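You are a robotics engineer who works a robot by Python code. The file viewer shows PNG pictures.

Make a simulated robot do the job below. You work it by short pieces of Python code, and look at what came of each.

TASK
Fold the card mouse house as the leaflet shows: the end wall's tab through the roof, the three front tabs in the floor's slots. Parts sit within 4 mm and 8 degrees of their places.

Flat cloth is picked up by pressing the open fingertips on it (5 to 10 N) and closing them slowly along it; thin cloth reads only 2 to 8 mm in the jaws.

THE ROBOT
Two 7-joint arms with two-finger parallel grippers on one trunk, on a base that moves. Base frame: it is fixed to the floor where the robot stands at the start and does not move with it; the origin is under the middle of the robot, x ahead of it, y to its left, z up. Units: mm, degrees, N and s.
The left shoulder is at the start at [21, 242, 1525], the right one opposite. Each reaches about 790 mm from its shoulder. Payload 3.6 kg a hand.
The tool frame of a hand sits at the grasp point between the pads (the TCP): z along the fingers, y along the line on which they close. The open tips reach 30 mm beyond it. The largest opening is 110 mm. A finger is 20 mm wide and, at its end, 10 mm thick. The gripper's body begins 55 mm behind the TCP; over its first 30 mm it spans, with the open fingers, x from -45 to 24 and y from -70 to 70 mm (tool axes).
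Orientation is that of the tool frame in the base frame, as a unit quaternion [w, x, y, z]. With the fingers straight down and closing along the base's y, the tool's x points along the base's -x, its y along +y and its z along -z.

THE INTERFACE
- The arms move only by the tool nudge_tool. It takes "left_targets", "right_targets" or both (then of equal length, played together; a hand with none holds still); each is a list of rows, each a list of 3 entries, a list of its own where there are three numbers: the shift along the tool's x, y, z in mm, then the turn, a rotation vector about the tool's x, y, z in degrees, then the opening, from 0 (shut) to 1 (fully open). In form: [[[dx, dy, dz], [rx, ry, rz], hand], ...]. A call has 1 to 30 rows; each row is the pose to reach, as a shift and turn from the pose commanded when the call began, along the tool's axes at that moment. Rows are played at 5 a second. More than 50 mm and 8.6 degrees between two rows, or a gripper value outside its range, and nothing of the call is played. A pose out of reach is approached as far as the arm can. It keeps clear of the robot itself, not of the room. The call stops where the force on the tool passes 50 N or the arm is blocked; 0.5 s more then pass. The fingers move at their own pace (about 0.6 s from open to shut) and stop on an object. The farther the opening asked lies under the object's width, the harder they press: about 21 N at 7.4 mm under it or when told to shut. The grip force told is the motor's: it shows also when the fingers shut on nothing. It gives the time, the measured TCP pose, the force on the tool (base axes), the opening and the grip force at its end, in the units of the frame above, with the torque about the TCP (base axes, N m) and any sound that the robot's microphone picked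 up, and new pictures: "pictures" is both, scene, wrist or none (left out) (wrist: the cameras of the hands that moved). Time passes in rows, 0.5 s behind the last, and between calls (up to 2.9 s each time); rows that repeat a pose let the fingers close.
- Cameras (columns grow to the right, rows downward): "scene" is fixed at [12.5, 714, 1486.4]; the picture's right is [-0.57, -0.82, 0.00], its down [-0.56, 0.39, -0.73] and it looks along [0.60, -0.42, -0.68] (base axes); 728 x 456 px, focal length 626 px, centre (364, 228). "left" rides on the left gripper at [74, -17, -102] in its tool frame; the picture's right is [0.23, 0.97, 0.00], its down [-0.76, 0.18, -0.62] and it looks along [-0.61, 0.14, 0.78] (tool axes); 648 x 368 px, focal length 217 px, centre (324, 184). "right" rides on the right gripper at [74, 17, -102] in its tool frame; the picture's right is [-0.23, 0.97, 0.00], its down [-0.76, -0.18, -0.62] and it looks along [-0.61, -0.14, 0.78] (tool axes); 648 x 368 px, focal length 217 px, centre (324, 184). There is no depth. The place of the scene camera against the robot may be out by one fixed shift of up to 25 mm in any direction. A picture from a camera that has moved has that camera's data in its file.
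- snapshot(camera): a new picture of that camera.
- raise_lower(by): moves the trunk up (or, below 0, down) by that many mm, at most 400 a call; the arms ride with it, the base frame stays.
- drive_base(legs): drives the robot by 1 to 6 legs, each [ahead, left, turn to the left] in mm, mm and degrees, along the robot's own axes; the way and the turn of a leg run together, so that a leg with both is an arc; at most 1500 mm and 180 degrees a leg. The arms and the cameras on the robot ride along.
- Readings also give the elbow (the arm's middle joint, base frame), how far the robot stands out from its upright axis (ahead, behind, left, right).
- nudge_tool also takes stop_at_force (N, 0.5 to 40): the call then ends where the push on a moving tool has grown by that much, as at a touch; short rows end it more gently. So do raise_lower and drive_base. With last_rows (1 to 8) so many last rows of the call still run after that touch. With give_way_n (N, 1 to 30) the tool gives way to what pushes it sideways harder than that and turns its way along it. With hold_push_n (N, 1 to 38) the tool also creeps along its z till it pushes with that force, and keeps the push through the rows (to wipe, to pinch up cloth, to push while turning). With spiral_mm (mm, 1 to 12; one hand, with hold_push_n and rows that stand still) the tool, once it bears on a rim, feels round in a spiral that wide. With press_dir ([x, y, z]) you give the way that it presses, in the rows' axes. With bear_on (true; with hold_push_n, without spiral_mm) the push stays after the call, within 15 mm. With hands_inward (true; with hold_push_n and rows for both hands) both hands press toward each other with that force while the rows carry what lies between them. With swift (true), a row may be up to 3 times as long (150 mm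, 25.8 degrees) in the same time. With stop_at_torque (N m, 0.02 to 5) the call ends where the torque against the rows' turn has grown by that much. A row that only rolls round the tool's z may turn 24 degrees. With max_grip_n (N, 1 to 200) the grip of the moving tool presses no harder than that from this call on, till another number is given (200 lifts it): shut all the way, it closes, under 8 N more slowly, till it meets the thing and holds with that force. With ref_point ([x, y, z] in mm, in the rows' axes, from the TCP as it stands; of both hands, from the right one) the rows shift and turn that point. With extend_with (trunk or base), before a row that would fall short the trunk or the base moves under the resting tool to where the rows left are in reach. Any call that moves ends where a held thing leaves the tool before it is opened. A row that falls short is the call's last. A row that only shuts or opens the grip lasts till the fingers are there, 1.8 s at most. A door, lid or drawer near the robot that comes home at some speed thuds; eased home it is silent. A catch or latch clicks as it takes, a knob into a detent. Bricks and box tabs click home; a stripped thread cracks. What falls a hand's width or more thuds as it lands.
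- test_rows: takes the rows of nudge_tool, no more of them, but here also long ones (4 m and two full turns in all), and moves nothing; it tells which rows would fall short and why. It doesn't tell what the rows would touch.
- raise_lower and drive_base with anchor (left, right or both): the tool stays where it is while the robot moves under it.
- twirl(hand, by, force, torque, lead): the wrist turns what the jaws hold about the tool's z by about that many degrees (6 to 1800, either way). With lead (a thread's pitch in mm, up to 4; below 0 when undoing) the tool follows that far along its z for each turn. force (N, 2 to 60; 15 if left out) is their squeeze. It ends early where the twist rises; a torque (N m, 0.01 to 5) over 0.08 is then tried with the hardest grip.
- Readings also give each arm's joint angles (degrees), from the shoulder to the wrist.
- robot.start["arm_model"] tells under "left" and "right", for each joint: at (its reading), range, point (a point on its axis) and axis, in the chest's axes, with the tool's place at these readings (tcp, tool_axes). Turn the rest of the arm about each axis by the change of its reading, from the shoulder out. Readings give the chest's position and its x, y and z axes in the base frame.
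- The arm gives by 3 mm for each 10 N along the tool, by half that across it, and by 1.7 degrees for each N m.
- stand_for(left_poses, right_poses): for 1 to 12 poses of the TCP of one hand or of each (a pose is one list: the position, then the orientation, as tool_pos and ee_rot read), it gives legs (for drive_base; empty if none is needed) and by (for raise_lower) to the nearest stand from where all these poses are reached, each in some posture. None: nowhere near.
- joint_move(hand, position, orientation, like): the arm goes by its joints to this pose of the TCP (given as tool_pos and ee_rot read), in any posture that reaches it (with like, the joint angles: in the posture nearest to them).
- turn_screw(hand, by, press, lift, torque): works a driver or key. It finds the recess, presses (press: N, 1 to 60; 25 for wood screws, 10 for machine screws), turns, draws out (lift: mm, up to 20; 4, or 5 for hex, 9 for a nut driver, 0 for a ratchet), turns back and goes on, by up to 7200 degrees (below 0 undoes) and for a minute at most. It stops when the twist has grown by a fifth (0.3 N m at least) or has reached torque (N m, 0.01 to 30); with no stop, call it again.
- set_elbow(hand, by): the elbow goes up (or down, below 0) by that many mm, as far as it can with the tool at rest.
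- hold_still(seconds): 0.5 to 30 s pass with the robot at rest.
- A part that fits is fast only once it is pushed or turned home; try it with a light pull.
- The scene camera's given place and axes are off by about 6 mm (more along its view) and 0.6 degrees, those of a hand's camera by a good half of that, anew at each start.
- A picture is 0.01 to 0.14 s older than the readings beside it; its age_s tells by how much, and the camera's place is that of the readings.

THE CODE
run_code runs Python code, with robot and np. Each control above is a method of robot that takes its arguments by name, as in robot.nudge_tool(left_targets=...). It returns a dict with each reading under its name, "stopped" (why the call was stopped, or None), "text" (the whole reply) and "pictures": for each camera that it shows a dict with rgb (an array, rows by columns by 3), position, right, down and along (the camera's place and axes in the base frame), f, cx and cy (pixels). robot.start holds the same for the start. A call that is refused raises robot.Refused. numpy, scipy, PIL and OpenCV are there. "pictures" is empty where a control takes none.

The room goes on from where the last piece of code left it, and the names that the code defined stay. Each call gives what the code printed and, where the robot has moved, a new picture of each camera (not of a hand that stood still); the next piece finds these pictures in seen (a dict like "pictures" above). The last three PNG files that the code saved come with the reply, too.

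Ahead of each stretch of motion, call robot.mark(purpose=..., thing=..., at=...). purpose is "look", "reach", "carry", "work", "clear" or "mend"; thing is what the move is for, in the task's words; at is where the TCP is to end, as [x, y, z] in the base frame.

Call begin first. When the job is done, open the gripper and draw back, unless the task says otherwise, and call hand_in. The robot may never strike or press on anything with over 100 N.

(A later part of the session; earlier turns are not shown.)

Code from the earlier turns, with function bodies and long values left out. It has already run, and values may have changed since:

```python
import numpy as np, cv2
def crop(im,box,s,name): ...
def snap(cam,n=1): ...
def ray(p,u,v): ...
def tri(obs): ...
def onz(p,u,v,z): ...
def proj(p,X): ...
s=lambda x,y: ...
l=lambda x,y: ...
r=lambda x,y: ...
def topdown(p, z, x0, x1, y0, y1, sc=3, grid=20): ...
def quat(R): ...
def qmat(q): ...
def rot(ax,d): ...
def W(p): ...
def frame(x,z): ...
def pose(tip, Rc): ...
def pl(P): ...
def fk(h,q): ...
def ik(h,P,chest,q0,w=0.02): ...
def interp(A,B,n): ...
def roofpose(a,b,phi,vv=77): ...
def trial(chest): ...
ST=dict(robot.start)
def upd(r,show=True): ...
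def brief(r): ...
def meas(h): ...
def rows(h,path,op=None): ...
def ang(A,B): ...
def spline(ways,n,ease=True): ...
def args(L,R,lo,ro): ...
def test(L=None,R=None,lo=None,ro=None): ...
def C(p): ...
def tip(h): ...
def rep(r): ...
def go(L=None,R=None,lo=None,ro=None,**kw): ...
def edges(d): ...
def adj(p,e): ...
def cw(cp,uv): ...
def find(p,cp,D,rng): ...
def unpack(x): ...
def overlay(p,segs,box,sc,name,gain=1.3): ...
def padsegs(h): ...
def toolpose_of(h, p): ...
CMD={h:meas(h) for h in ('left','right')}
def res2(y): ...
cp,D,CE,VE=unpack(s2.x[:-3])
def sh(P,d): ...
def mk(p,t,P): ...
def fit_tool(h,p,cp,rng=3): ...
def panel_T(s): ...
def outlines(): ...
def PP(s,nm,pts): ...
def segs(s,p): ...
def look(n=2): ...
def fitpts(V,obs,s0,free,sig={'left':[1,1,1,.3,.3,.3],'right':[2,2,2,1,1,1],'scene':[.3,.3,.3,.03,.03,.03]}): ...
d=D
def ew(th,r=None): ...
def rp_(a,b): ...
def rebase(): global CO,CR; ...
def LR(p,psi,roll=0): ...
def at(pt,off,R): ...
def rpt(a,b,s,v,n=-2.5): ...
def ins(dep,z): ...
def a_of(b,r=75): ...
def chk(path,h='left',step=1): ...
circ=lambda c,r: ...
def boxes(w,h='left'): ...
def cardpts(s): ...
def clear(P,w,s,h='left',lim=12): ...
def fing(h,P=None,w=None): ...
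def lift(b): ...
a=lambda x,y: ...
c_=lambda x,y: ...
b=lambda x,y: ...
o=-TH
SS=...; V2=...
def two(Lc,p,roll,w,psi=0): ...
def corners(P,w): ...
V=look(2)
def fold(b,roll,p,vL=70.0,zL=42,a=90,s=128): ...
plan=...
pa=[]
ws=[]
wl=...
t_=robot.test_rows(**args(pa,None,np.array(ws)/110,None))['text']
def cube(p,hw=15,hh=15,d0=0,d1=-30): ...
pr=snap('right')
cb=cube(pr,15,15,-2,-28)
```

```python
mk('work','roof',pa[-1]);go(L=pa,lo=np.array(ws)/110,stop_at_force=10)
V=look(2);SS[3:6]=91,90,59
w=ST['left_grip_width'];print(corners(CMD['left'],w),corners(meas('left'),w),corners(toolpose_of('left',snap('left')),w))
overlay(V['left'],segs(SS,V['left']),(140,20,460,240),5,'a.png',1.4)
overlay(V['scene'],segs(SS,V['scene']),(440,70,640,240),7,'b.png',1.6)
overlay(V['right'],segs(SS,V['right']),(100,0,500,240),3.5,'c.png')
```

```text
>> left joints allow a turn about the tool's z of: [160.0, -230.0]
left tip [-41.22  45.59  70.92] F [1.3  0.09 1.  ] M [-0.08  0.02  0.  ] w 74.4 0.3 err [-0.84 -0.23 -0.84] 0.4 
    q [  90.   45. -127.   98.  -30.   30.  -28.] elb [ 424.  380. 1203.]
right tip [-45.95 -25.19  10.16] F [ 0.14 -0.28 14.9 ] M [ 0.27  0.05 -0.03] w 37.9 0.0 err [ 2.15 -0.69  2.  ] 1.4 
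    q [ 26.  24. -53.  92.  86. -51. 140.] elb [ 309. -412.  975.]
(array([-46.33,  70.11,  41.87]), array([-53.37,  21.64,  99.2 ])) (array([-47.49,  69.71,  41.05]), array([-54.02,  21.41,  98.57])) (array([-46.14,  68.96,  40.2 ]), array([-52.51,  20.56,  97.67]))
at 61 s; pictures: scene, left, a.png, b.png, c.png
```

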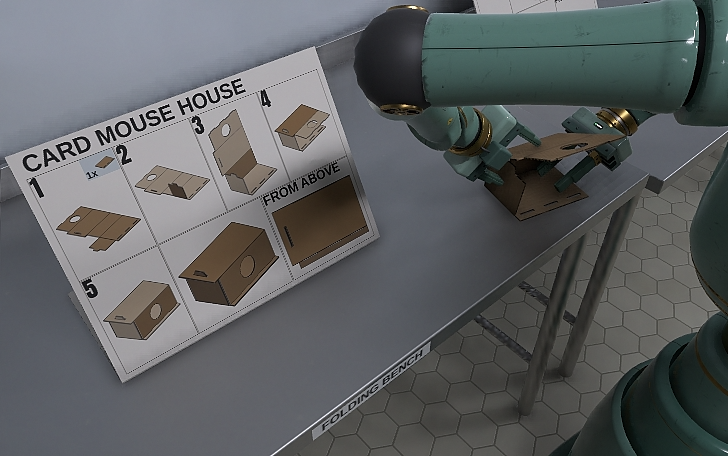

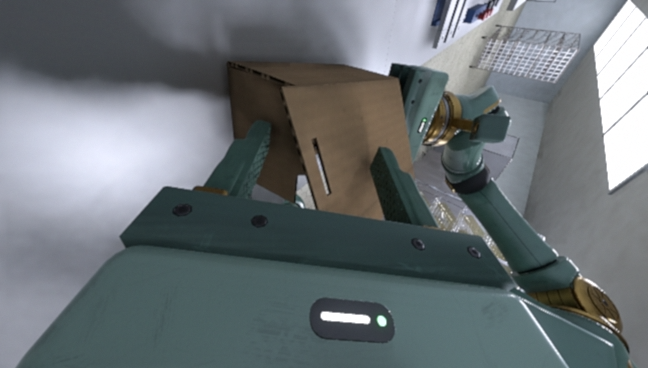

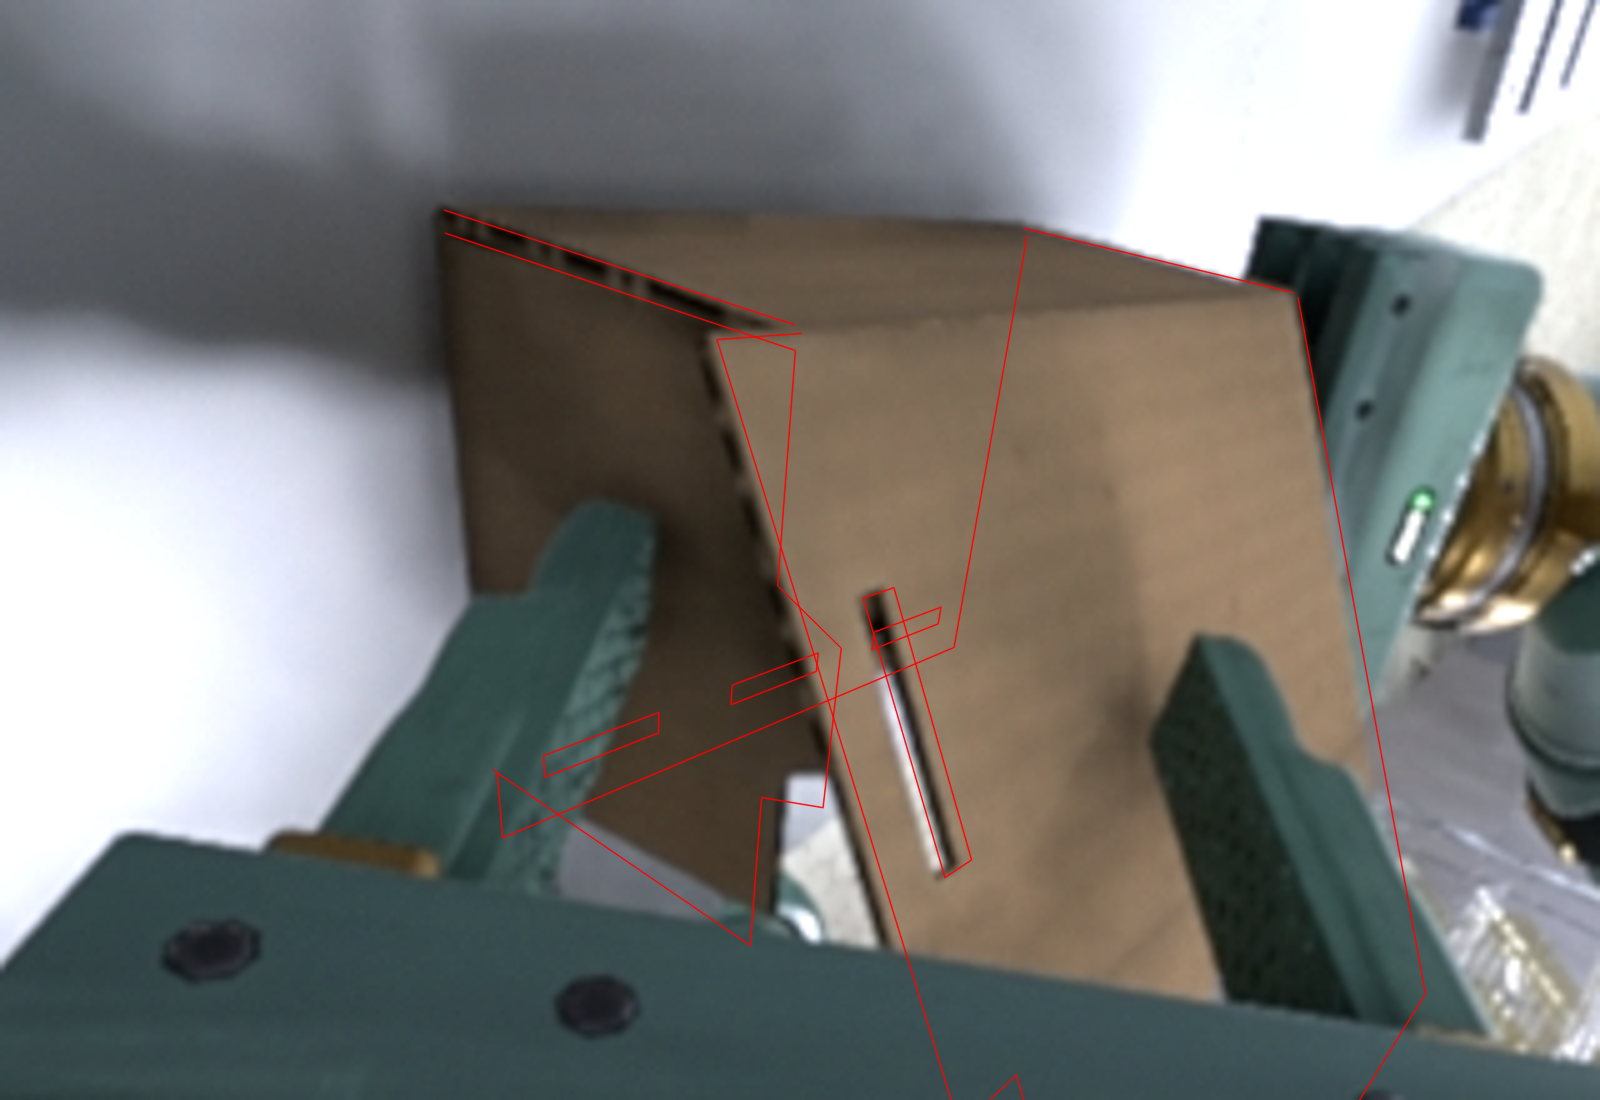

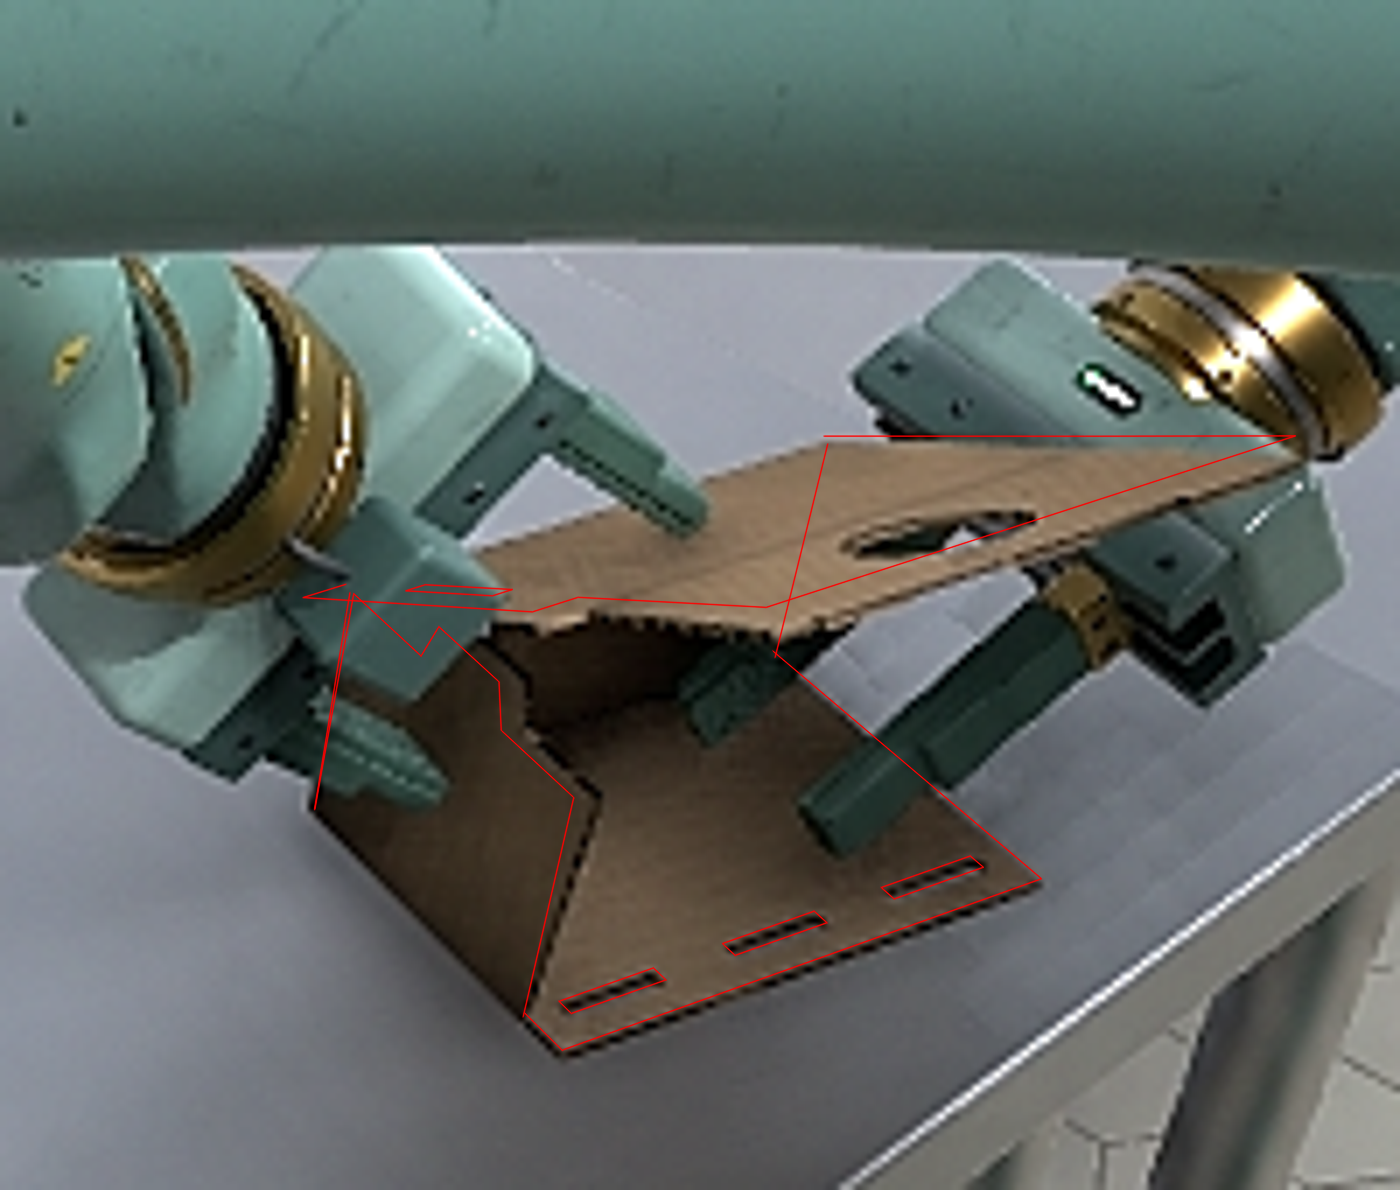

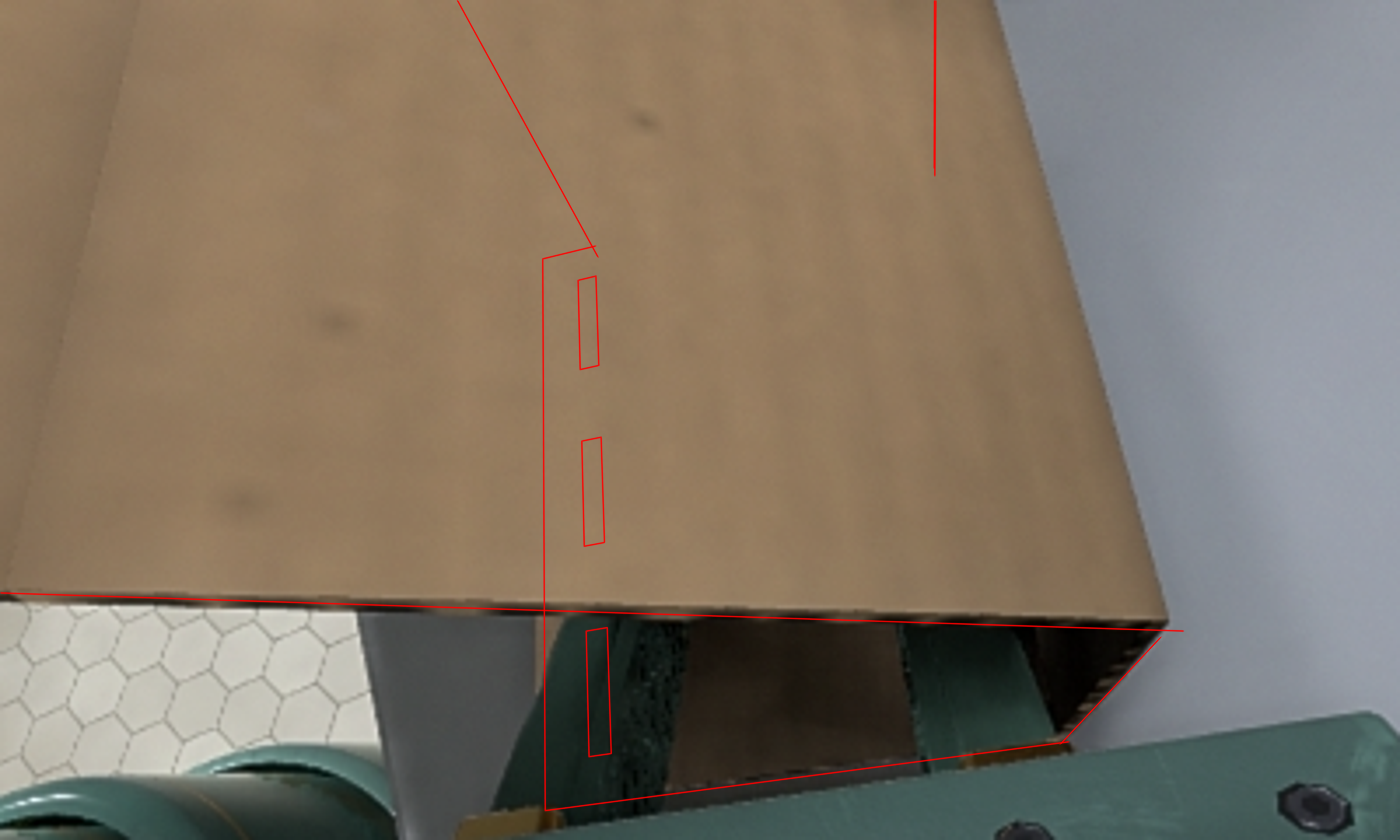

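```python
a=lambda x,y:np.array([x,y])/5+[140,20]
c_=lambda x,y:np.array([x,y])/7+[440,70]
SS,V2=fitpts(V,[('left','roof',(65,82.1,o),a(708,336)),('left','back',(0,70.1,o),a(438,207)),('left','back',(0,-70.1,o),a(1024,222)),('left','roof',(65,-70.1,o),a(1295,291)),('left','roof',(93.3,72.3,o),a(862,595)),('left','roof',(126.7,72.3,o),a(936,880)),('left','end',(d['t0'],d['eh'],0),a(787,773)),
('scene','end',(d['e0'],d['eh'],0),c_(603,795)),('scene','end',(d['tt0'],d['th'],0),c_(533,680)),('scene','floor',(d['lip'],70.1),c_(563,1049)),('scene','floor',(d['lip'],-70.1),c_(1042,879)),('scene','front',(218,70.1,o),c_(778,634)),('scene','front',(218,-70.1,o),c_(1300,457)),('scene','roof',(65,-70.1,o),c_(826,441)),('scene','roof',(155,82.1,o),c_(537,625))],SS,[0,1,2,3,4,5,6])
overlay(V2['left'],segs(SS,V2['left']),(200,40,420,230),6,'a.png',1.6)
overlay(V2['scene'],segs(SS,V2['scene']),(470,120,570,230),11,'b.png',1.8)
def true_tool(h,pa_):
    # tool pose from an adjusted camera
    p0=snap(h);t,R=toolpose_of(h,p0);p1=adj(p0,CE[h]);A1=np.stack([p1['right'],p1['down'],p1['along']],1);A2=np.stack([pa_['right'],pa_['down'],pa_['along']],1);dR=A2@np.linalg.inv(A1)
    return pa_['position']+dR@(t-p1['position']),dR@R
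print(corners(true_tool('left',V2['left']),w),C(PP(SS,'end',(-40,69+41,o))))
```

```text
state [-0.41  0.25  0.28 94.89 90.21 59.49  2.27] sd [0.8  0.7  0.19 0.41 0.28 0.46 0.99] maxres px 1.05 {'left': array([ 0.27,  0.86,  0.87, -0.03,  0.02, -0.05]), 'scene': array([-0.08, -0.13, -0.01,  0.02, -0.01, -0.01])}
(array([-47.39,  68.49,  40.45]), array([-53.69,  20.09,  97.92])) [[-40.74  66.8   41.51]]
at 61 s; pictures: a.png, b.png
```

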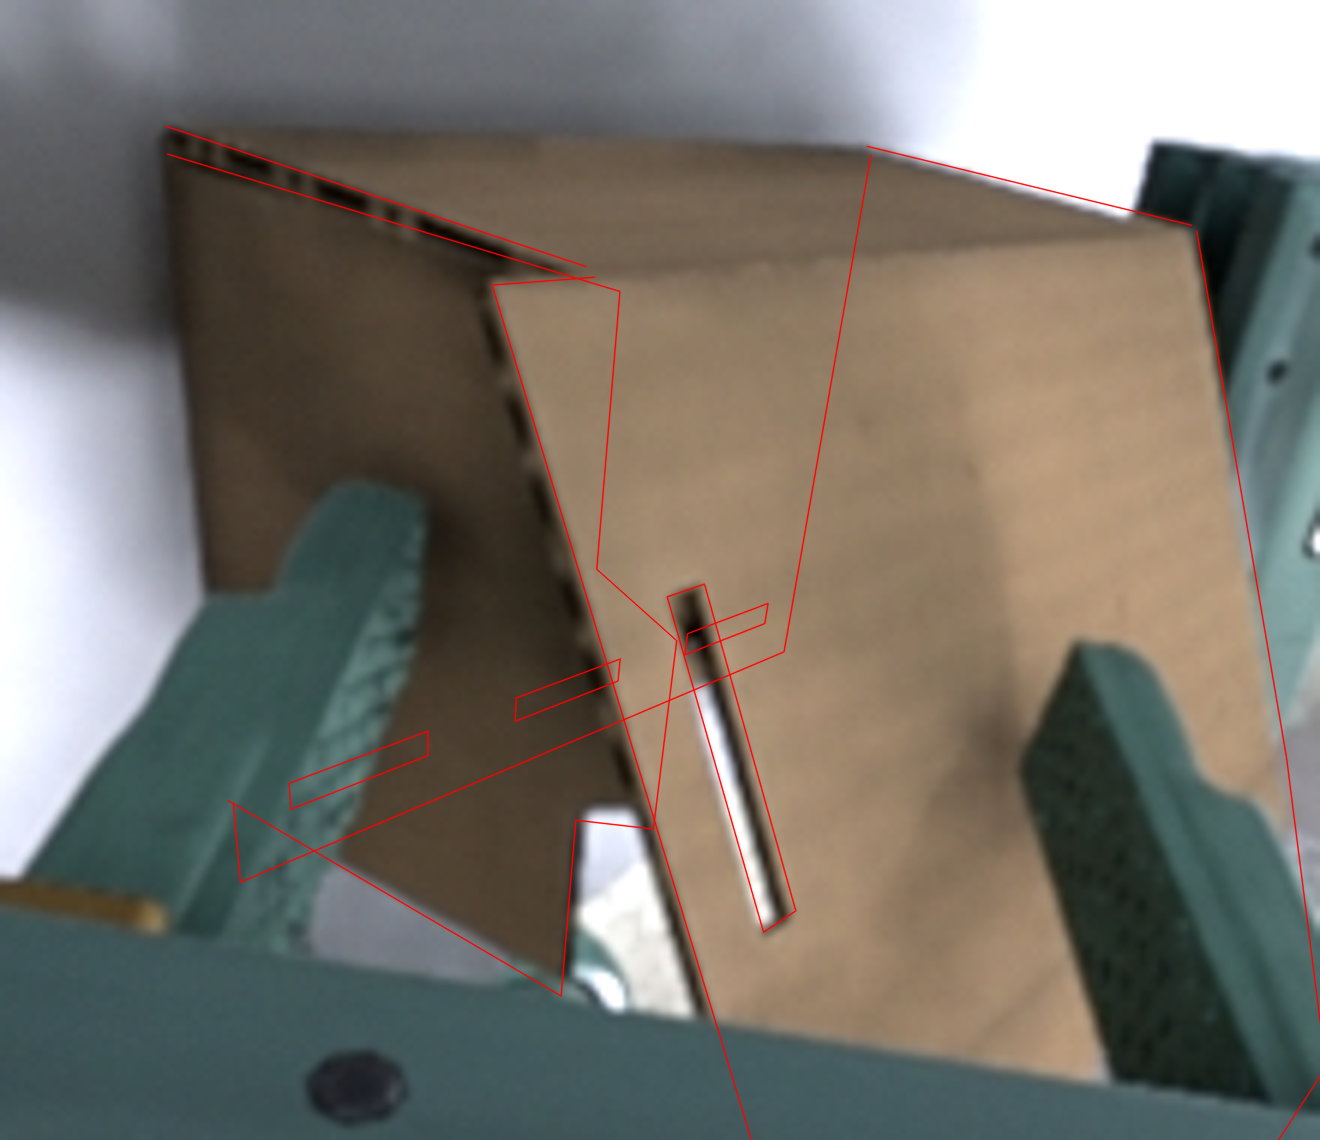

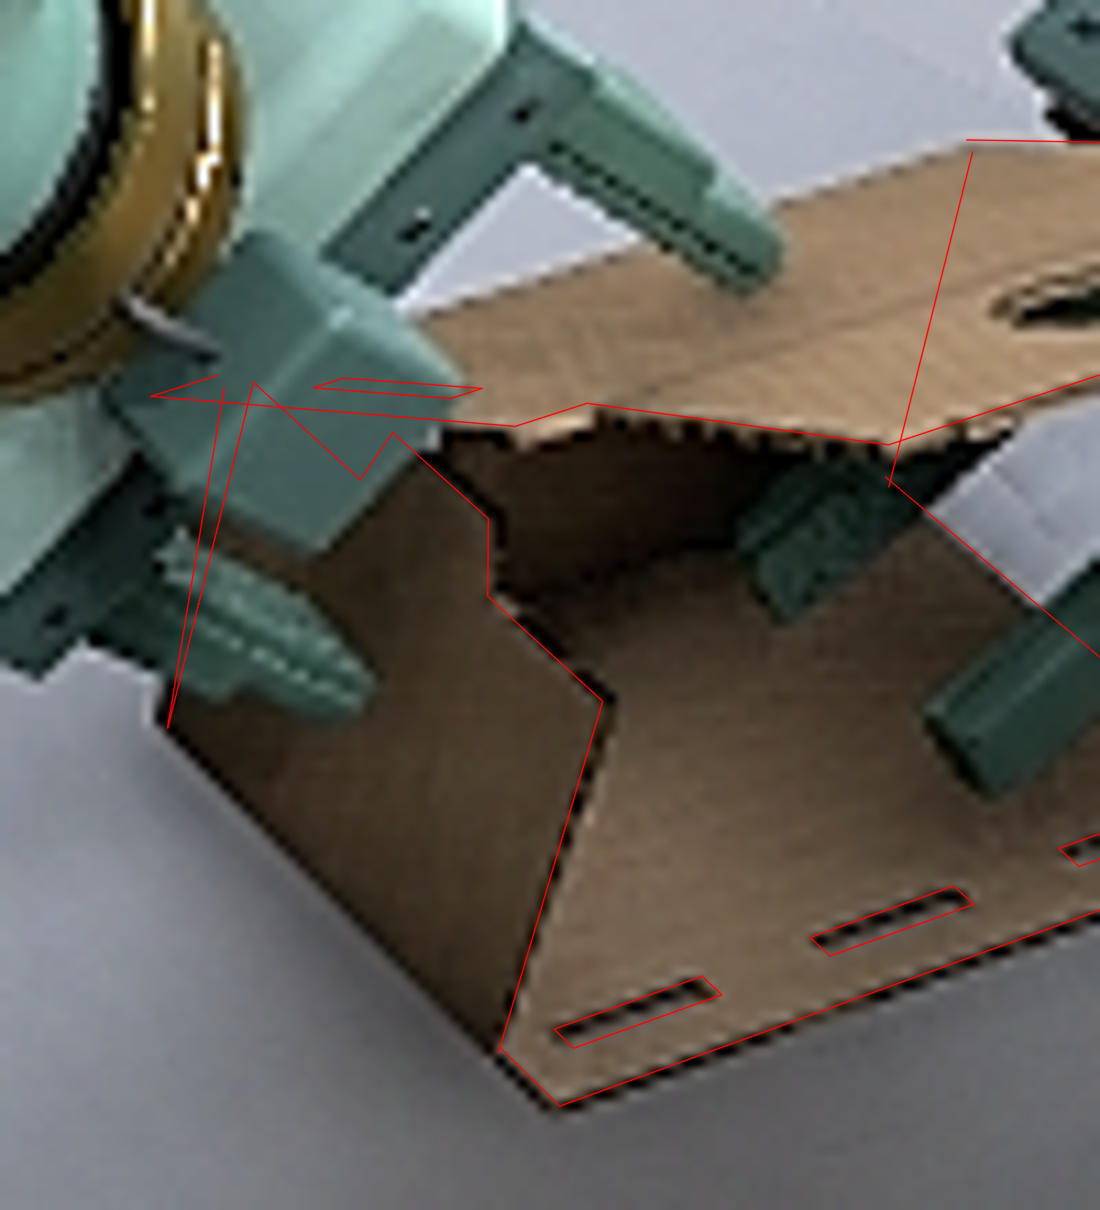

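```python
P0=CMD['left']
pa=[sh(P0,dd) for dd in ([.5,1,-1.5],[.3,2,-3.5],[-.8,2.5,-5.3],[-1.8,2.5,-6.5])]
mk('work','roof',pa[-1]);go(L=pa+[pa[-1]])
V=look(2);SS[3:7]=89.5,88,69,2
overlay(V['left'],segs(SS,V['left']),(200,40,420,230),6,'a.png',1.6)
overlay(V['scene'],segs(SS,V['scene']),(470,110,640,230),9,'b.png',1.8)
```

```text
>> left joints allow a turn about the tool's z of: [160.0, -230.0]
left tip [-42.88  46.67  65.31] F [0.38 0.86 1.6 ] M [-0.05 -0.01  0.06] w 74.4 0.1 err [-0.61 -1.65  0.06] 0.5 
    q [  88.   45. -127.   98.  -30.   30.  -29.] elb [ 421.  380. 1195.]
right tip [-45.95 -25.19  10.16] F [-0.31 -0.65 14.8 ] M [0.28 0.07 0.  ] w 37.9 0.1 err [ 2.15 -0.69  2.  ] 1.4 
    q [ 26.  24. -53.  92.  86. -51. 140.] elb [ 309. -412.  975.]
at 62 s; pictures: scene, left, a.png, b.png
```

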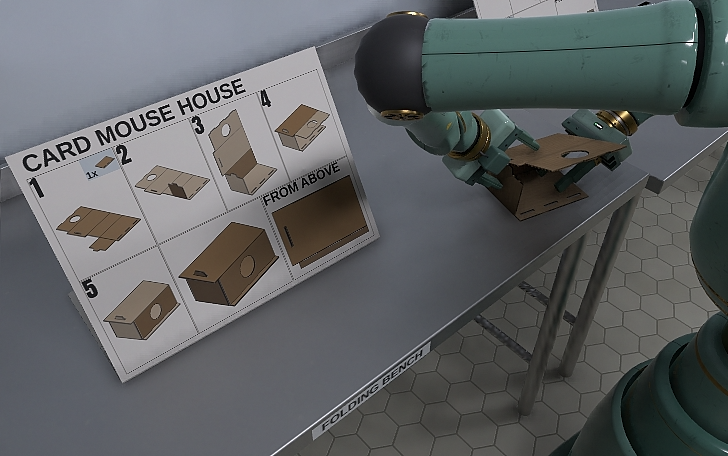

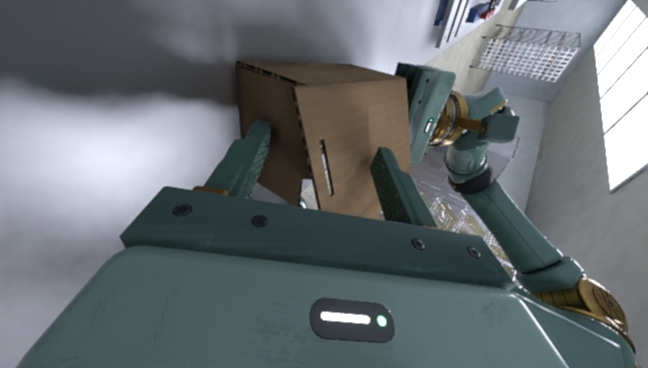

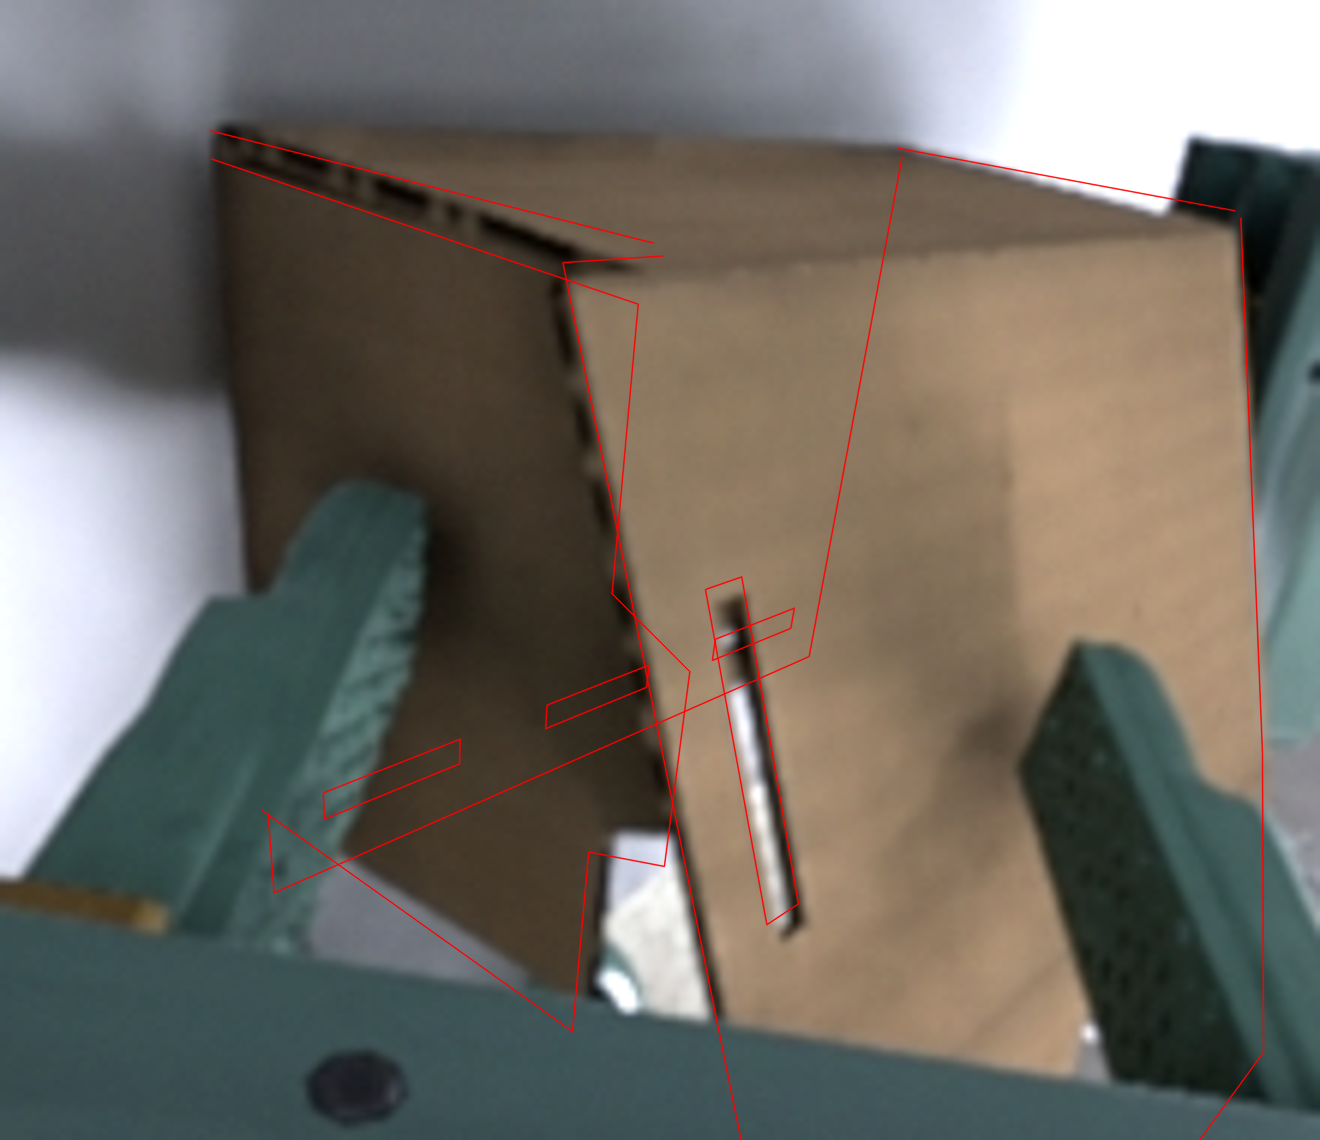

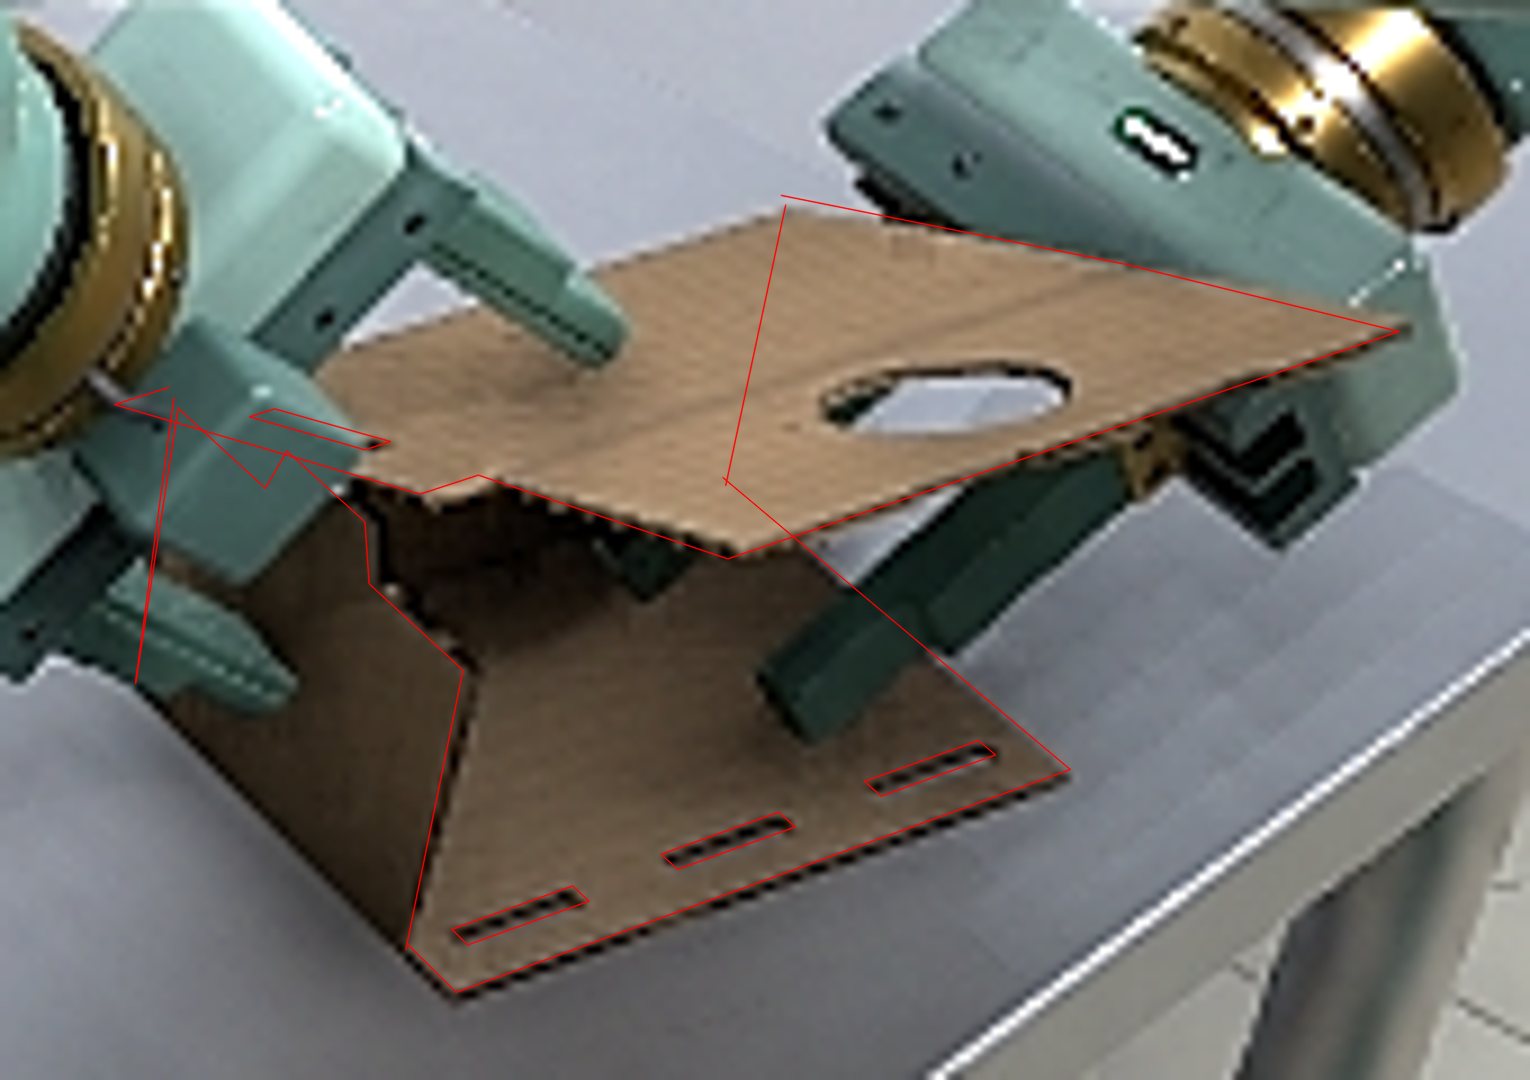

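```python
a=lambda x,y:np.array([x,y])/6+[200,40]
c_=lambda x,y:np.array([x,y])/9+[470,110]
SS,V2=fitpts(V,[('left','roof',(65,82.1,o),a(567,277)),('left','back',(0,70.1,o),a(220,124)),('left','back',(0,-70.1,o),a(903,146)),('left','roof',(65,-70.1,o),a(1236,226)),('left','roof',(93.3,72.3,o),a(715,603)),('left','roof',(126.7,72.3,o),a(780,942)),('left','end',(d['t0'],d['eh'],0),a(613,833)),
('scene','end',(d['e0'],d['eh'],0),c_(484,665)),('scene','end',(d['tt0'],d['th'],0),c_(388,515)),('scene','floor',(d['lip'],70.1),c_(456,992)),('scene','floor',(d['lip'],-70.1),c_(1071,769)),('scene','front',(218,70.1,o),c_(737,549)),('scene','front',(218,-70.1,o),c_(1408,323)),('scene','roof',(65,-70.1,o),c_(792,209)),('scene','roof',(155,82.1,o),c_(428,495))],SS,[0,1,2,3,4,5,6])
print(corners(true_tool('left',V2['left']),w),C(PP(SS,'end',(-40,69+34,o))))
print('tab',C(PP(SS,'end',[(d['tt1'],d['th'],0),(d['tt1'],d['th'],o)])),'slot',C(PP(SS,'roof',[(100,67.3,0),(100,72.3,0)])))
crop(np.clip(V['left']['rgb']*2.2,0,255).astype(np.uint8),(230,50,350,215),8,'a.png')
```

```text
state [-0.49 -0.27  0.12 90.67 89.89 65.9   2.14] sd [0.8  0.7  0.18 0.39 0.28 0.44 0.99] maxres px 1.25 {'left': array([-0.11,  0.4 ,  0.61,  0.01, -0.07, -0.03]), 'scene': array([-0.04, -0.09, -0.02,  0.02, -0.  , -0.01])}
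(array([-48.63,  70.2 ,  34.1 ]), array([-55.02,  21.85,  91.6 ])) [[-40.64  69.5   34.56]]
tab [[-33.32  66.53  75.89]
 [-33.33  69.03  75.91]] slot [[-32.95  66.96  78.76]
 [-32.96  71.96  78.76]]
at 62 s; pictures: a.png
```

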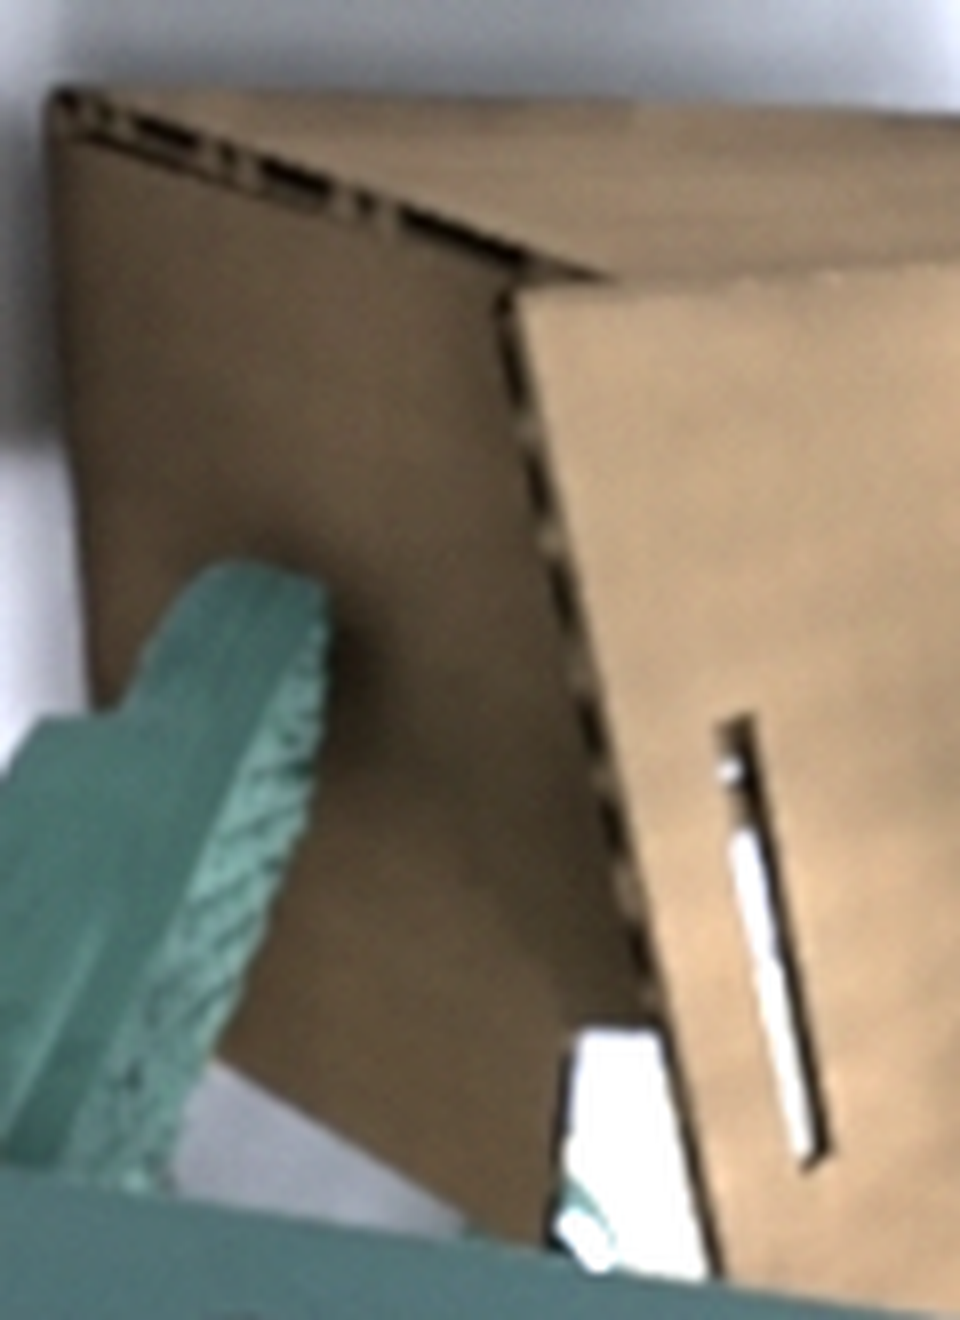

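```python
P0=CMD['left']
pa=[sh(P0,dd) for dd in ([0,.7,-1.5],[-.5,.7,-3],[-1,.7,-4.5],[-1.5,.7,-6],[-2,.7,-7.5],[-2.5,.7,-9],[-3,.7,-11],[-3.5,.7,-13])]
mk('work','roof',pa[-1]);go(L=pa,stop_at_force=3.5)
V=look(2);SS[3:7]=89.5,90,78,2
overlay(V['left'],segs(SS,V['left']),(200,40,420,230),6,'a.png',1.6)
overlay(V['scene'],segs(SS,V['scene']),(470,110,640,230),9,'b.png',1.8)
```

```text
STOPPED stopped in row 8 (left hand): the force on the tool changed by as much as was asked; the commanded pose now lies on the row's line, as far along as the tool got
>> left joints allow a turn about the tool's z of: [160.0, -230.0]
>> stopped in row 8 (left hand): the force on the tool changed by as much as was asked; the commanded pose now lies on the row's line, as far along as the tool got
left tip [-43.34  50.53  57.62] F [ 0.65 -1.02  1.4 ] M [-0.06  0.03  0.04] w 74.6 1.1 err [0. 0. 0.] 0.0 
    q [  87.   45. -126.   97.  -30.   30.  -30.] elb [ 425.  383. 1192.]
right tip [-46.04 -25.21  10.16] F [ 0.38  0.16 15.3 ] M [ 0.28  0.07 -0.01] w 38.0 0.0 err [ 2.05 -0.7   2.  ] 1.4 
    q [ 26.  24. -53.  92.  86. -51. 140.] elb [ 309. -412.  975.]
at 64 s; pictures: scene, left, a.png, b.png
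```

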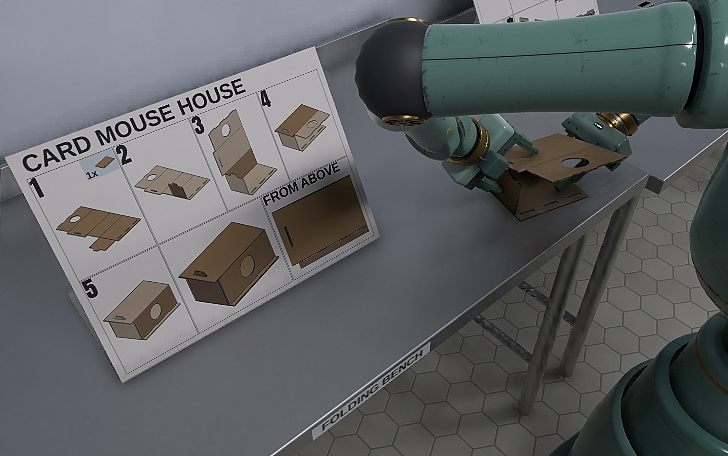

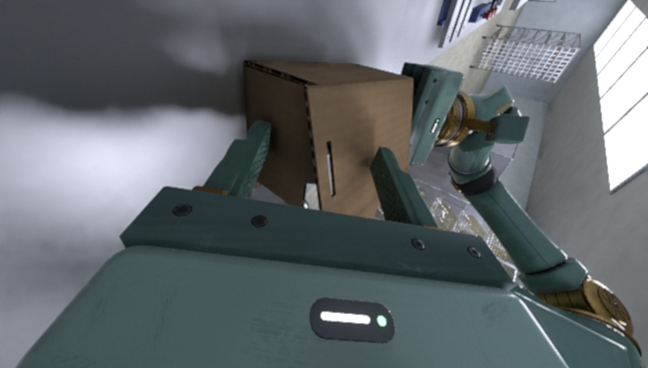

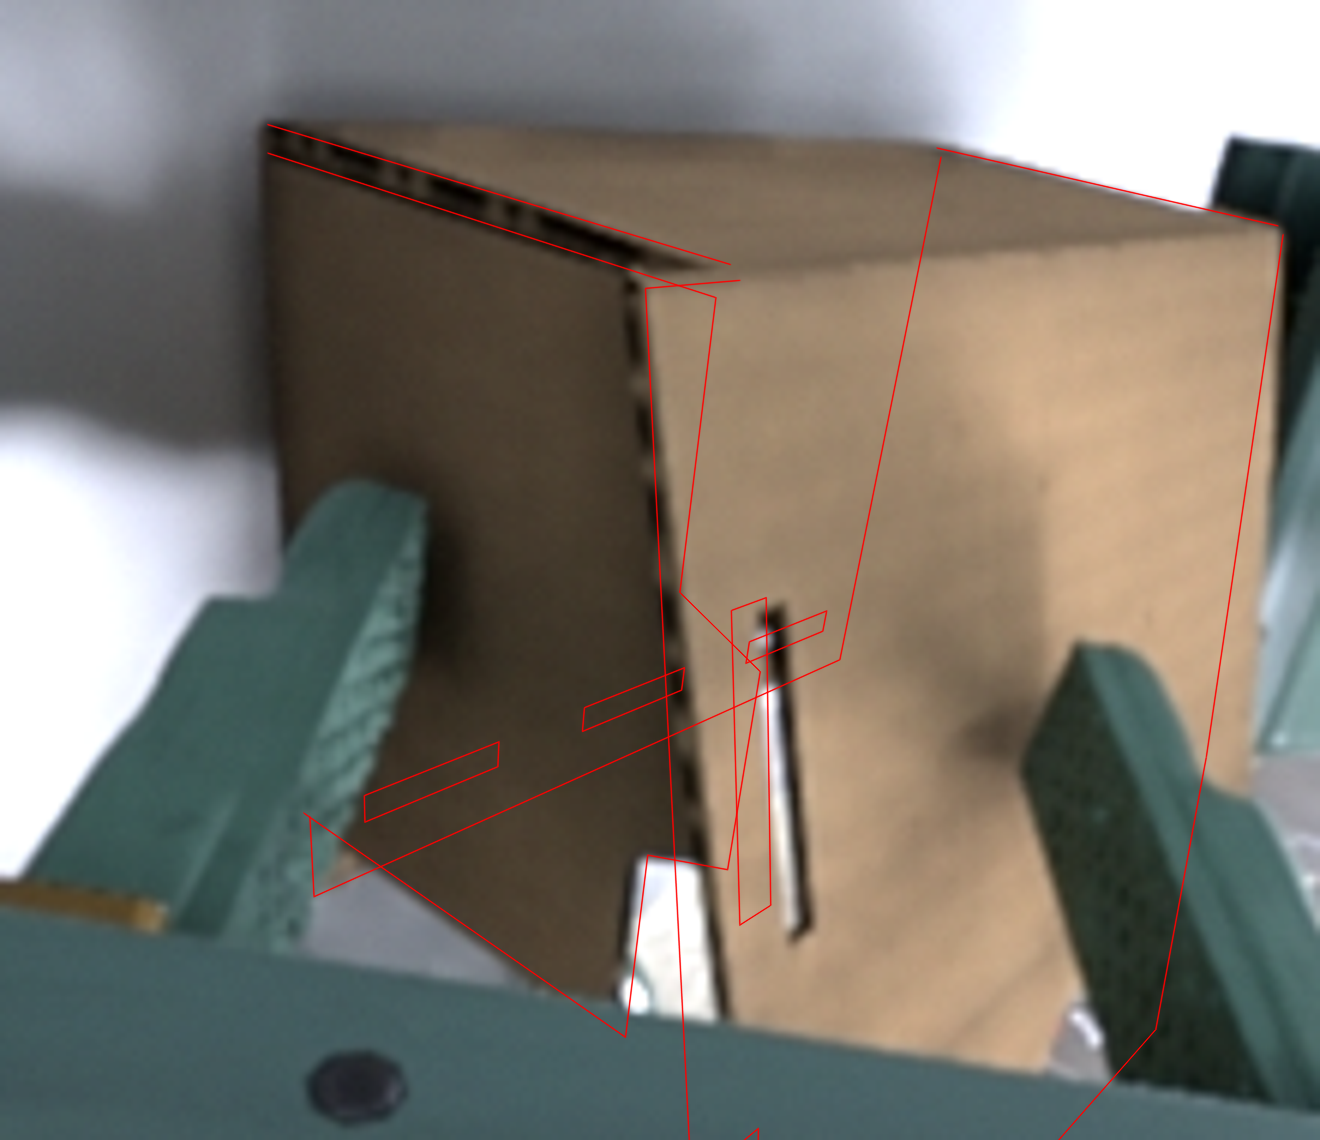

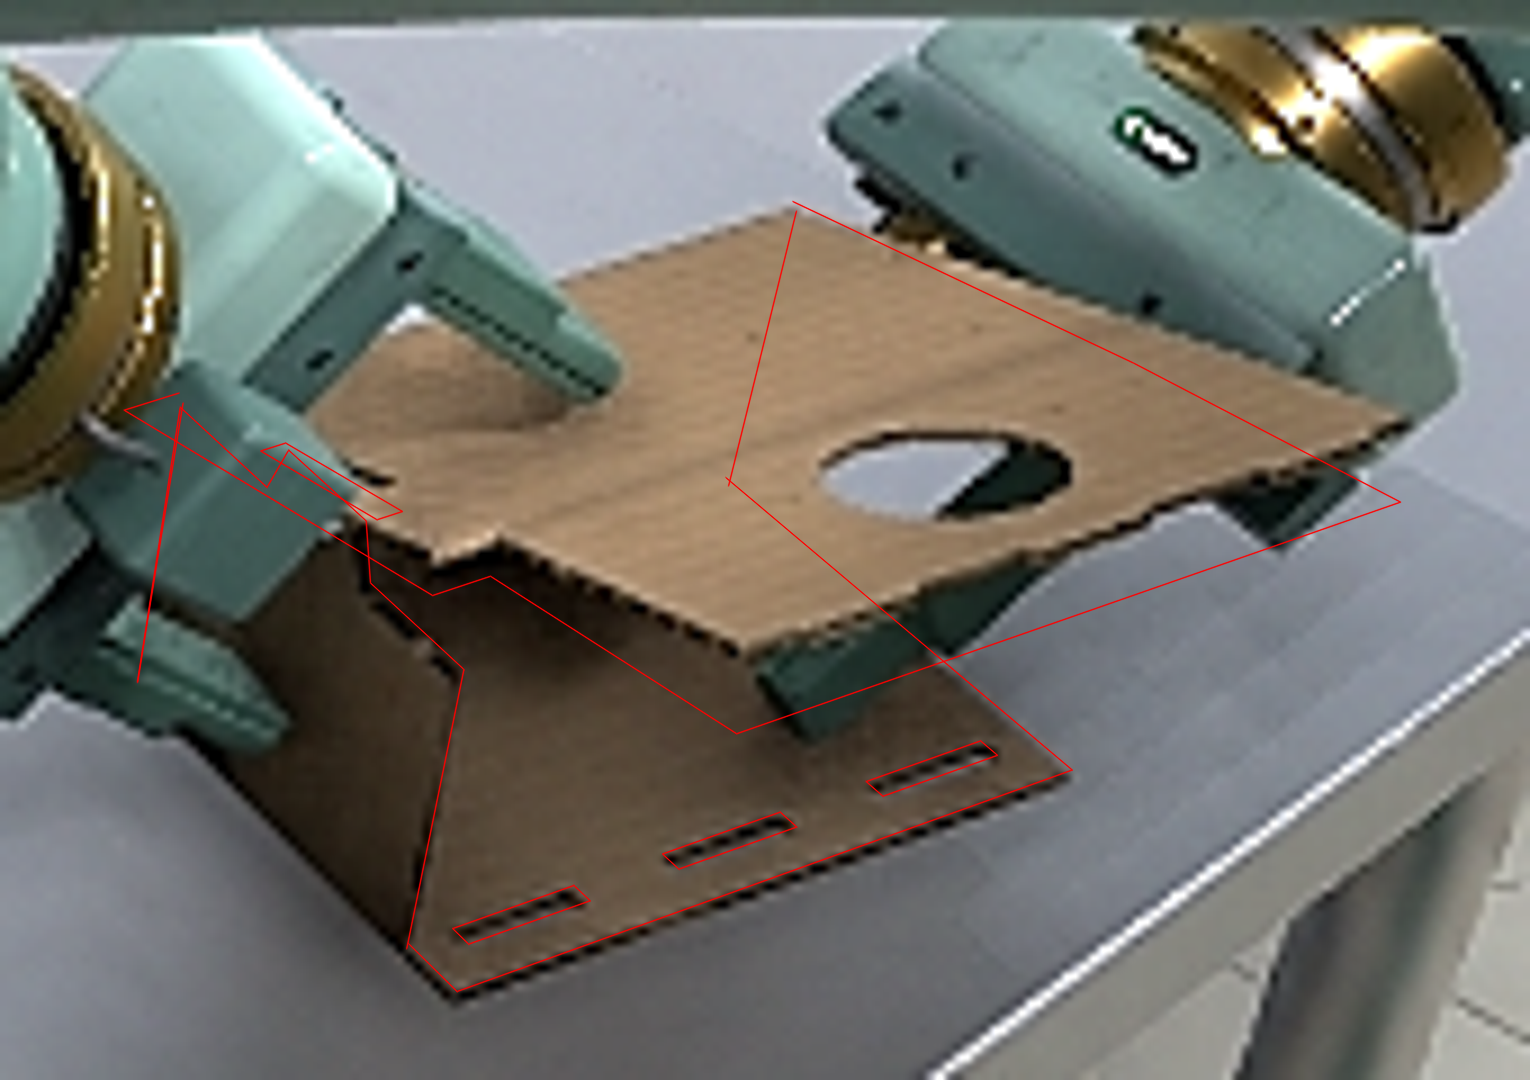

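```python
SS,V2=fitpts(V,[('left','roof',(65,82.1,o),a(640,276)),('left','back',(0,70.1,o),a(264,122)),('left','back',(0,-70.1,o),a(941,145)),('left','roof',(65,-70.1,o),a(1280,228)),('left','roof',(93.3,72.3,o),a(753,609)),('left','roof',(126.7,72.3,o),a(783,945)),('left','end',(d['t0'],d['eh'],0),a(638,858)),
('scene','end',(d['e0'],d['eh'],0),c_(463,675)),('scene','floor',(d['lip'],70.1),c_(456,992)),('scene','floor',(d['lip'],-70.1),c_(1071,769)),('scene','front',(218,70.1,o),c_(745,647)),('scene','front',(218,-70.1,o),c_(1412,418)),('scene','roof',(65,-70.1,o),c_(792,209)),('scene','roof',(155,82.1,o),c_(438,553))],SS,[0,1,2,3,4,5,6])
w=ST['left_grip_width'];TT=true_tool('left',V2['left']);print(corners(TT,w),corners(meas('left'),w),C(PP(SS,'end',(-40,69+27,o))))
print('tab',C(PP(SS,'end',[(d['tt1'],d['th'],0),(d['tt1'],d['th'],o)])),'slot',C(PP(SS,'roof',[(99,67.3,0),(99,72.3,0)])))
crop(np.clip(V['left']['rgb']*2.0,0,255).astype(np.uint8),(285,125,355,215),14,'a.png')
overlay(V2['left'],segs(SS,V2['left'])+[PP(SS,'end',[(d['t0'],d['eh']),(d['tt0'],d['th']),(d['tt1'],d['th']),(d['t1'],d['eh'])])],(285,125,355,215),14,'b.png',2)
```

```text
state [-0.68  0.06  0.22 86.46 89.96 72.48  1.06] sd [0.81 0.71 0.18 0.42 0.29 0.42 1.01] maxres px 1.3 {'left': array([ 0.17,  0.55,  1.19,  0.14, -0.05, -0.04]), 'scene': array([-0.1 , -0.08,  0.01,  0.01, -0.01, -0.01])}
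(array([-50.4 ,  71.93,  27.58]), array([-56.85,  23.35,  85.15])) (array([-49.67,  74.7 ,  27.67]), array([-56.08,  26.27,  85.37])) [[-40.96  71.82  27.42]]
tab [[-33.65  72.34  75.84]
 [-33.66  74.83  75.68]] slot [[-33.69  67.23  74.62]
 [-33.71  72.23  74.62]]
at 64 s; pictures: a.png, b.png
```

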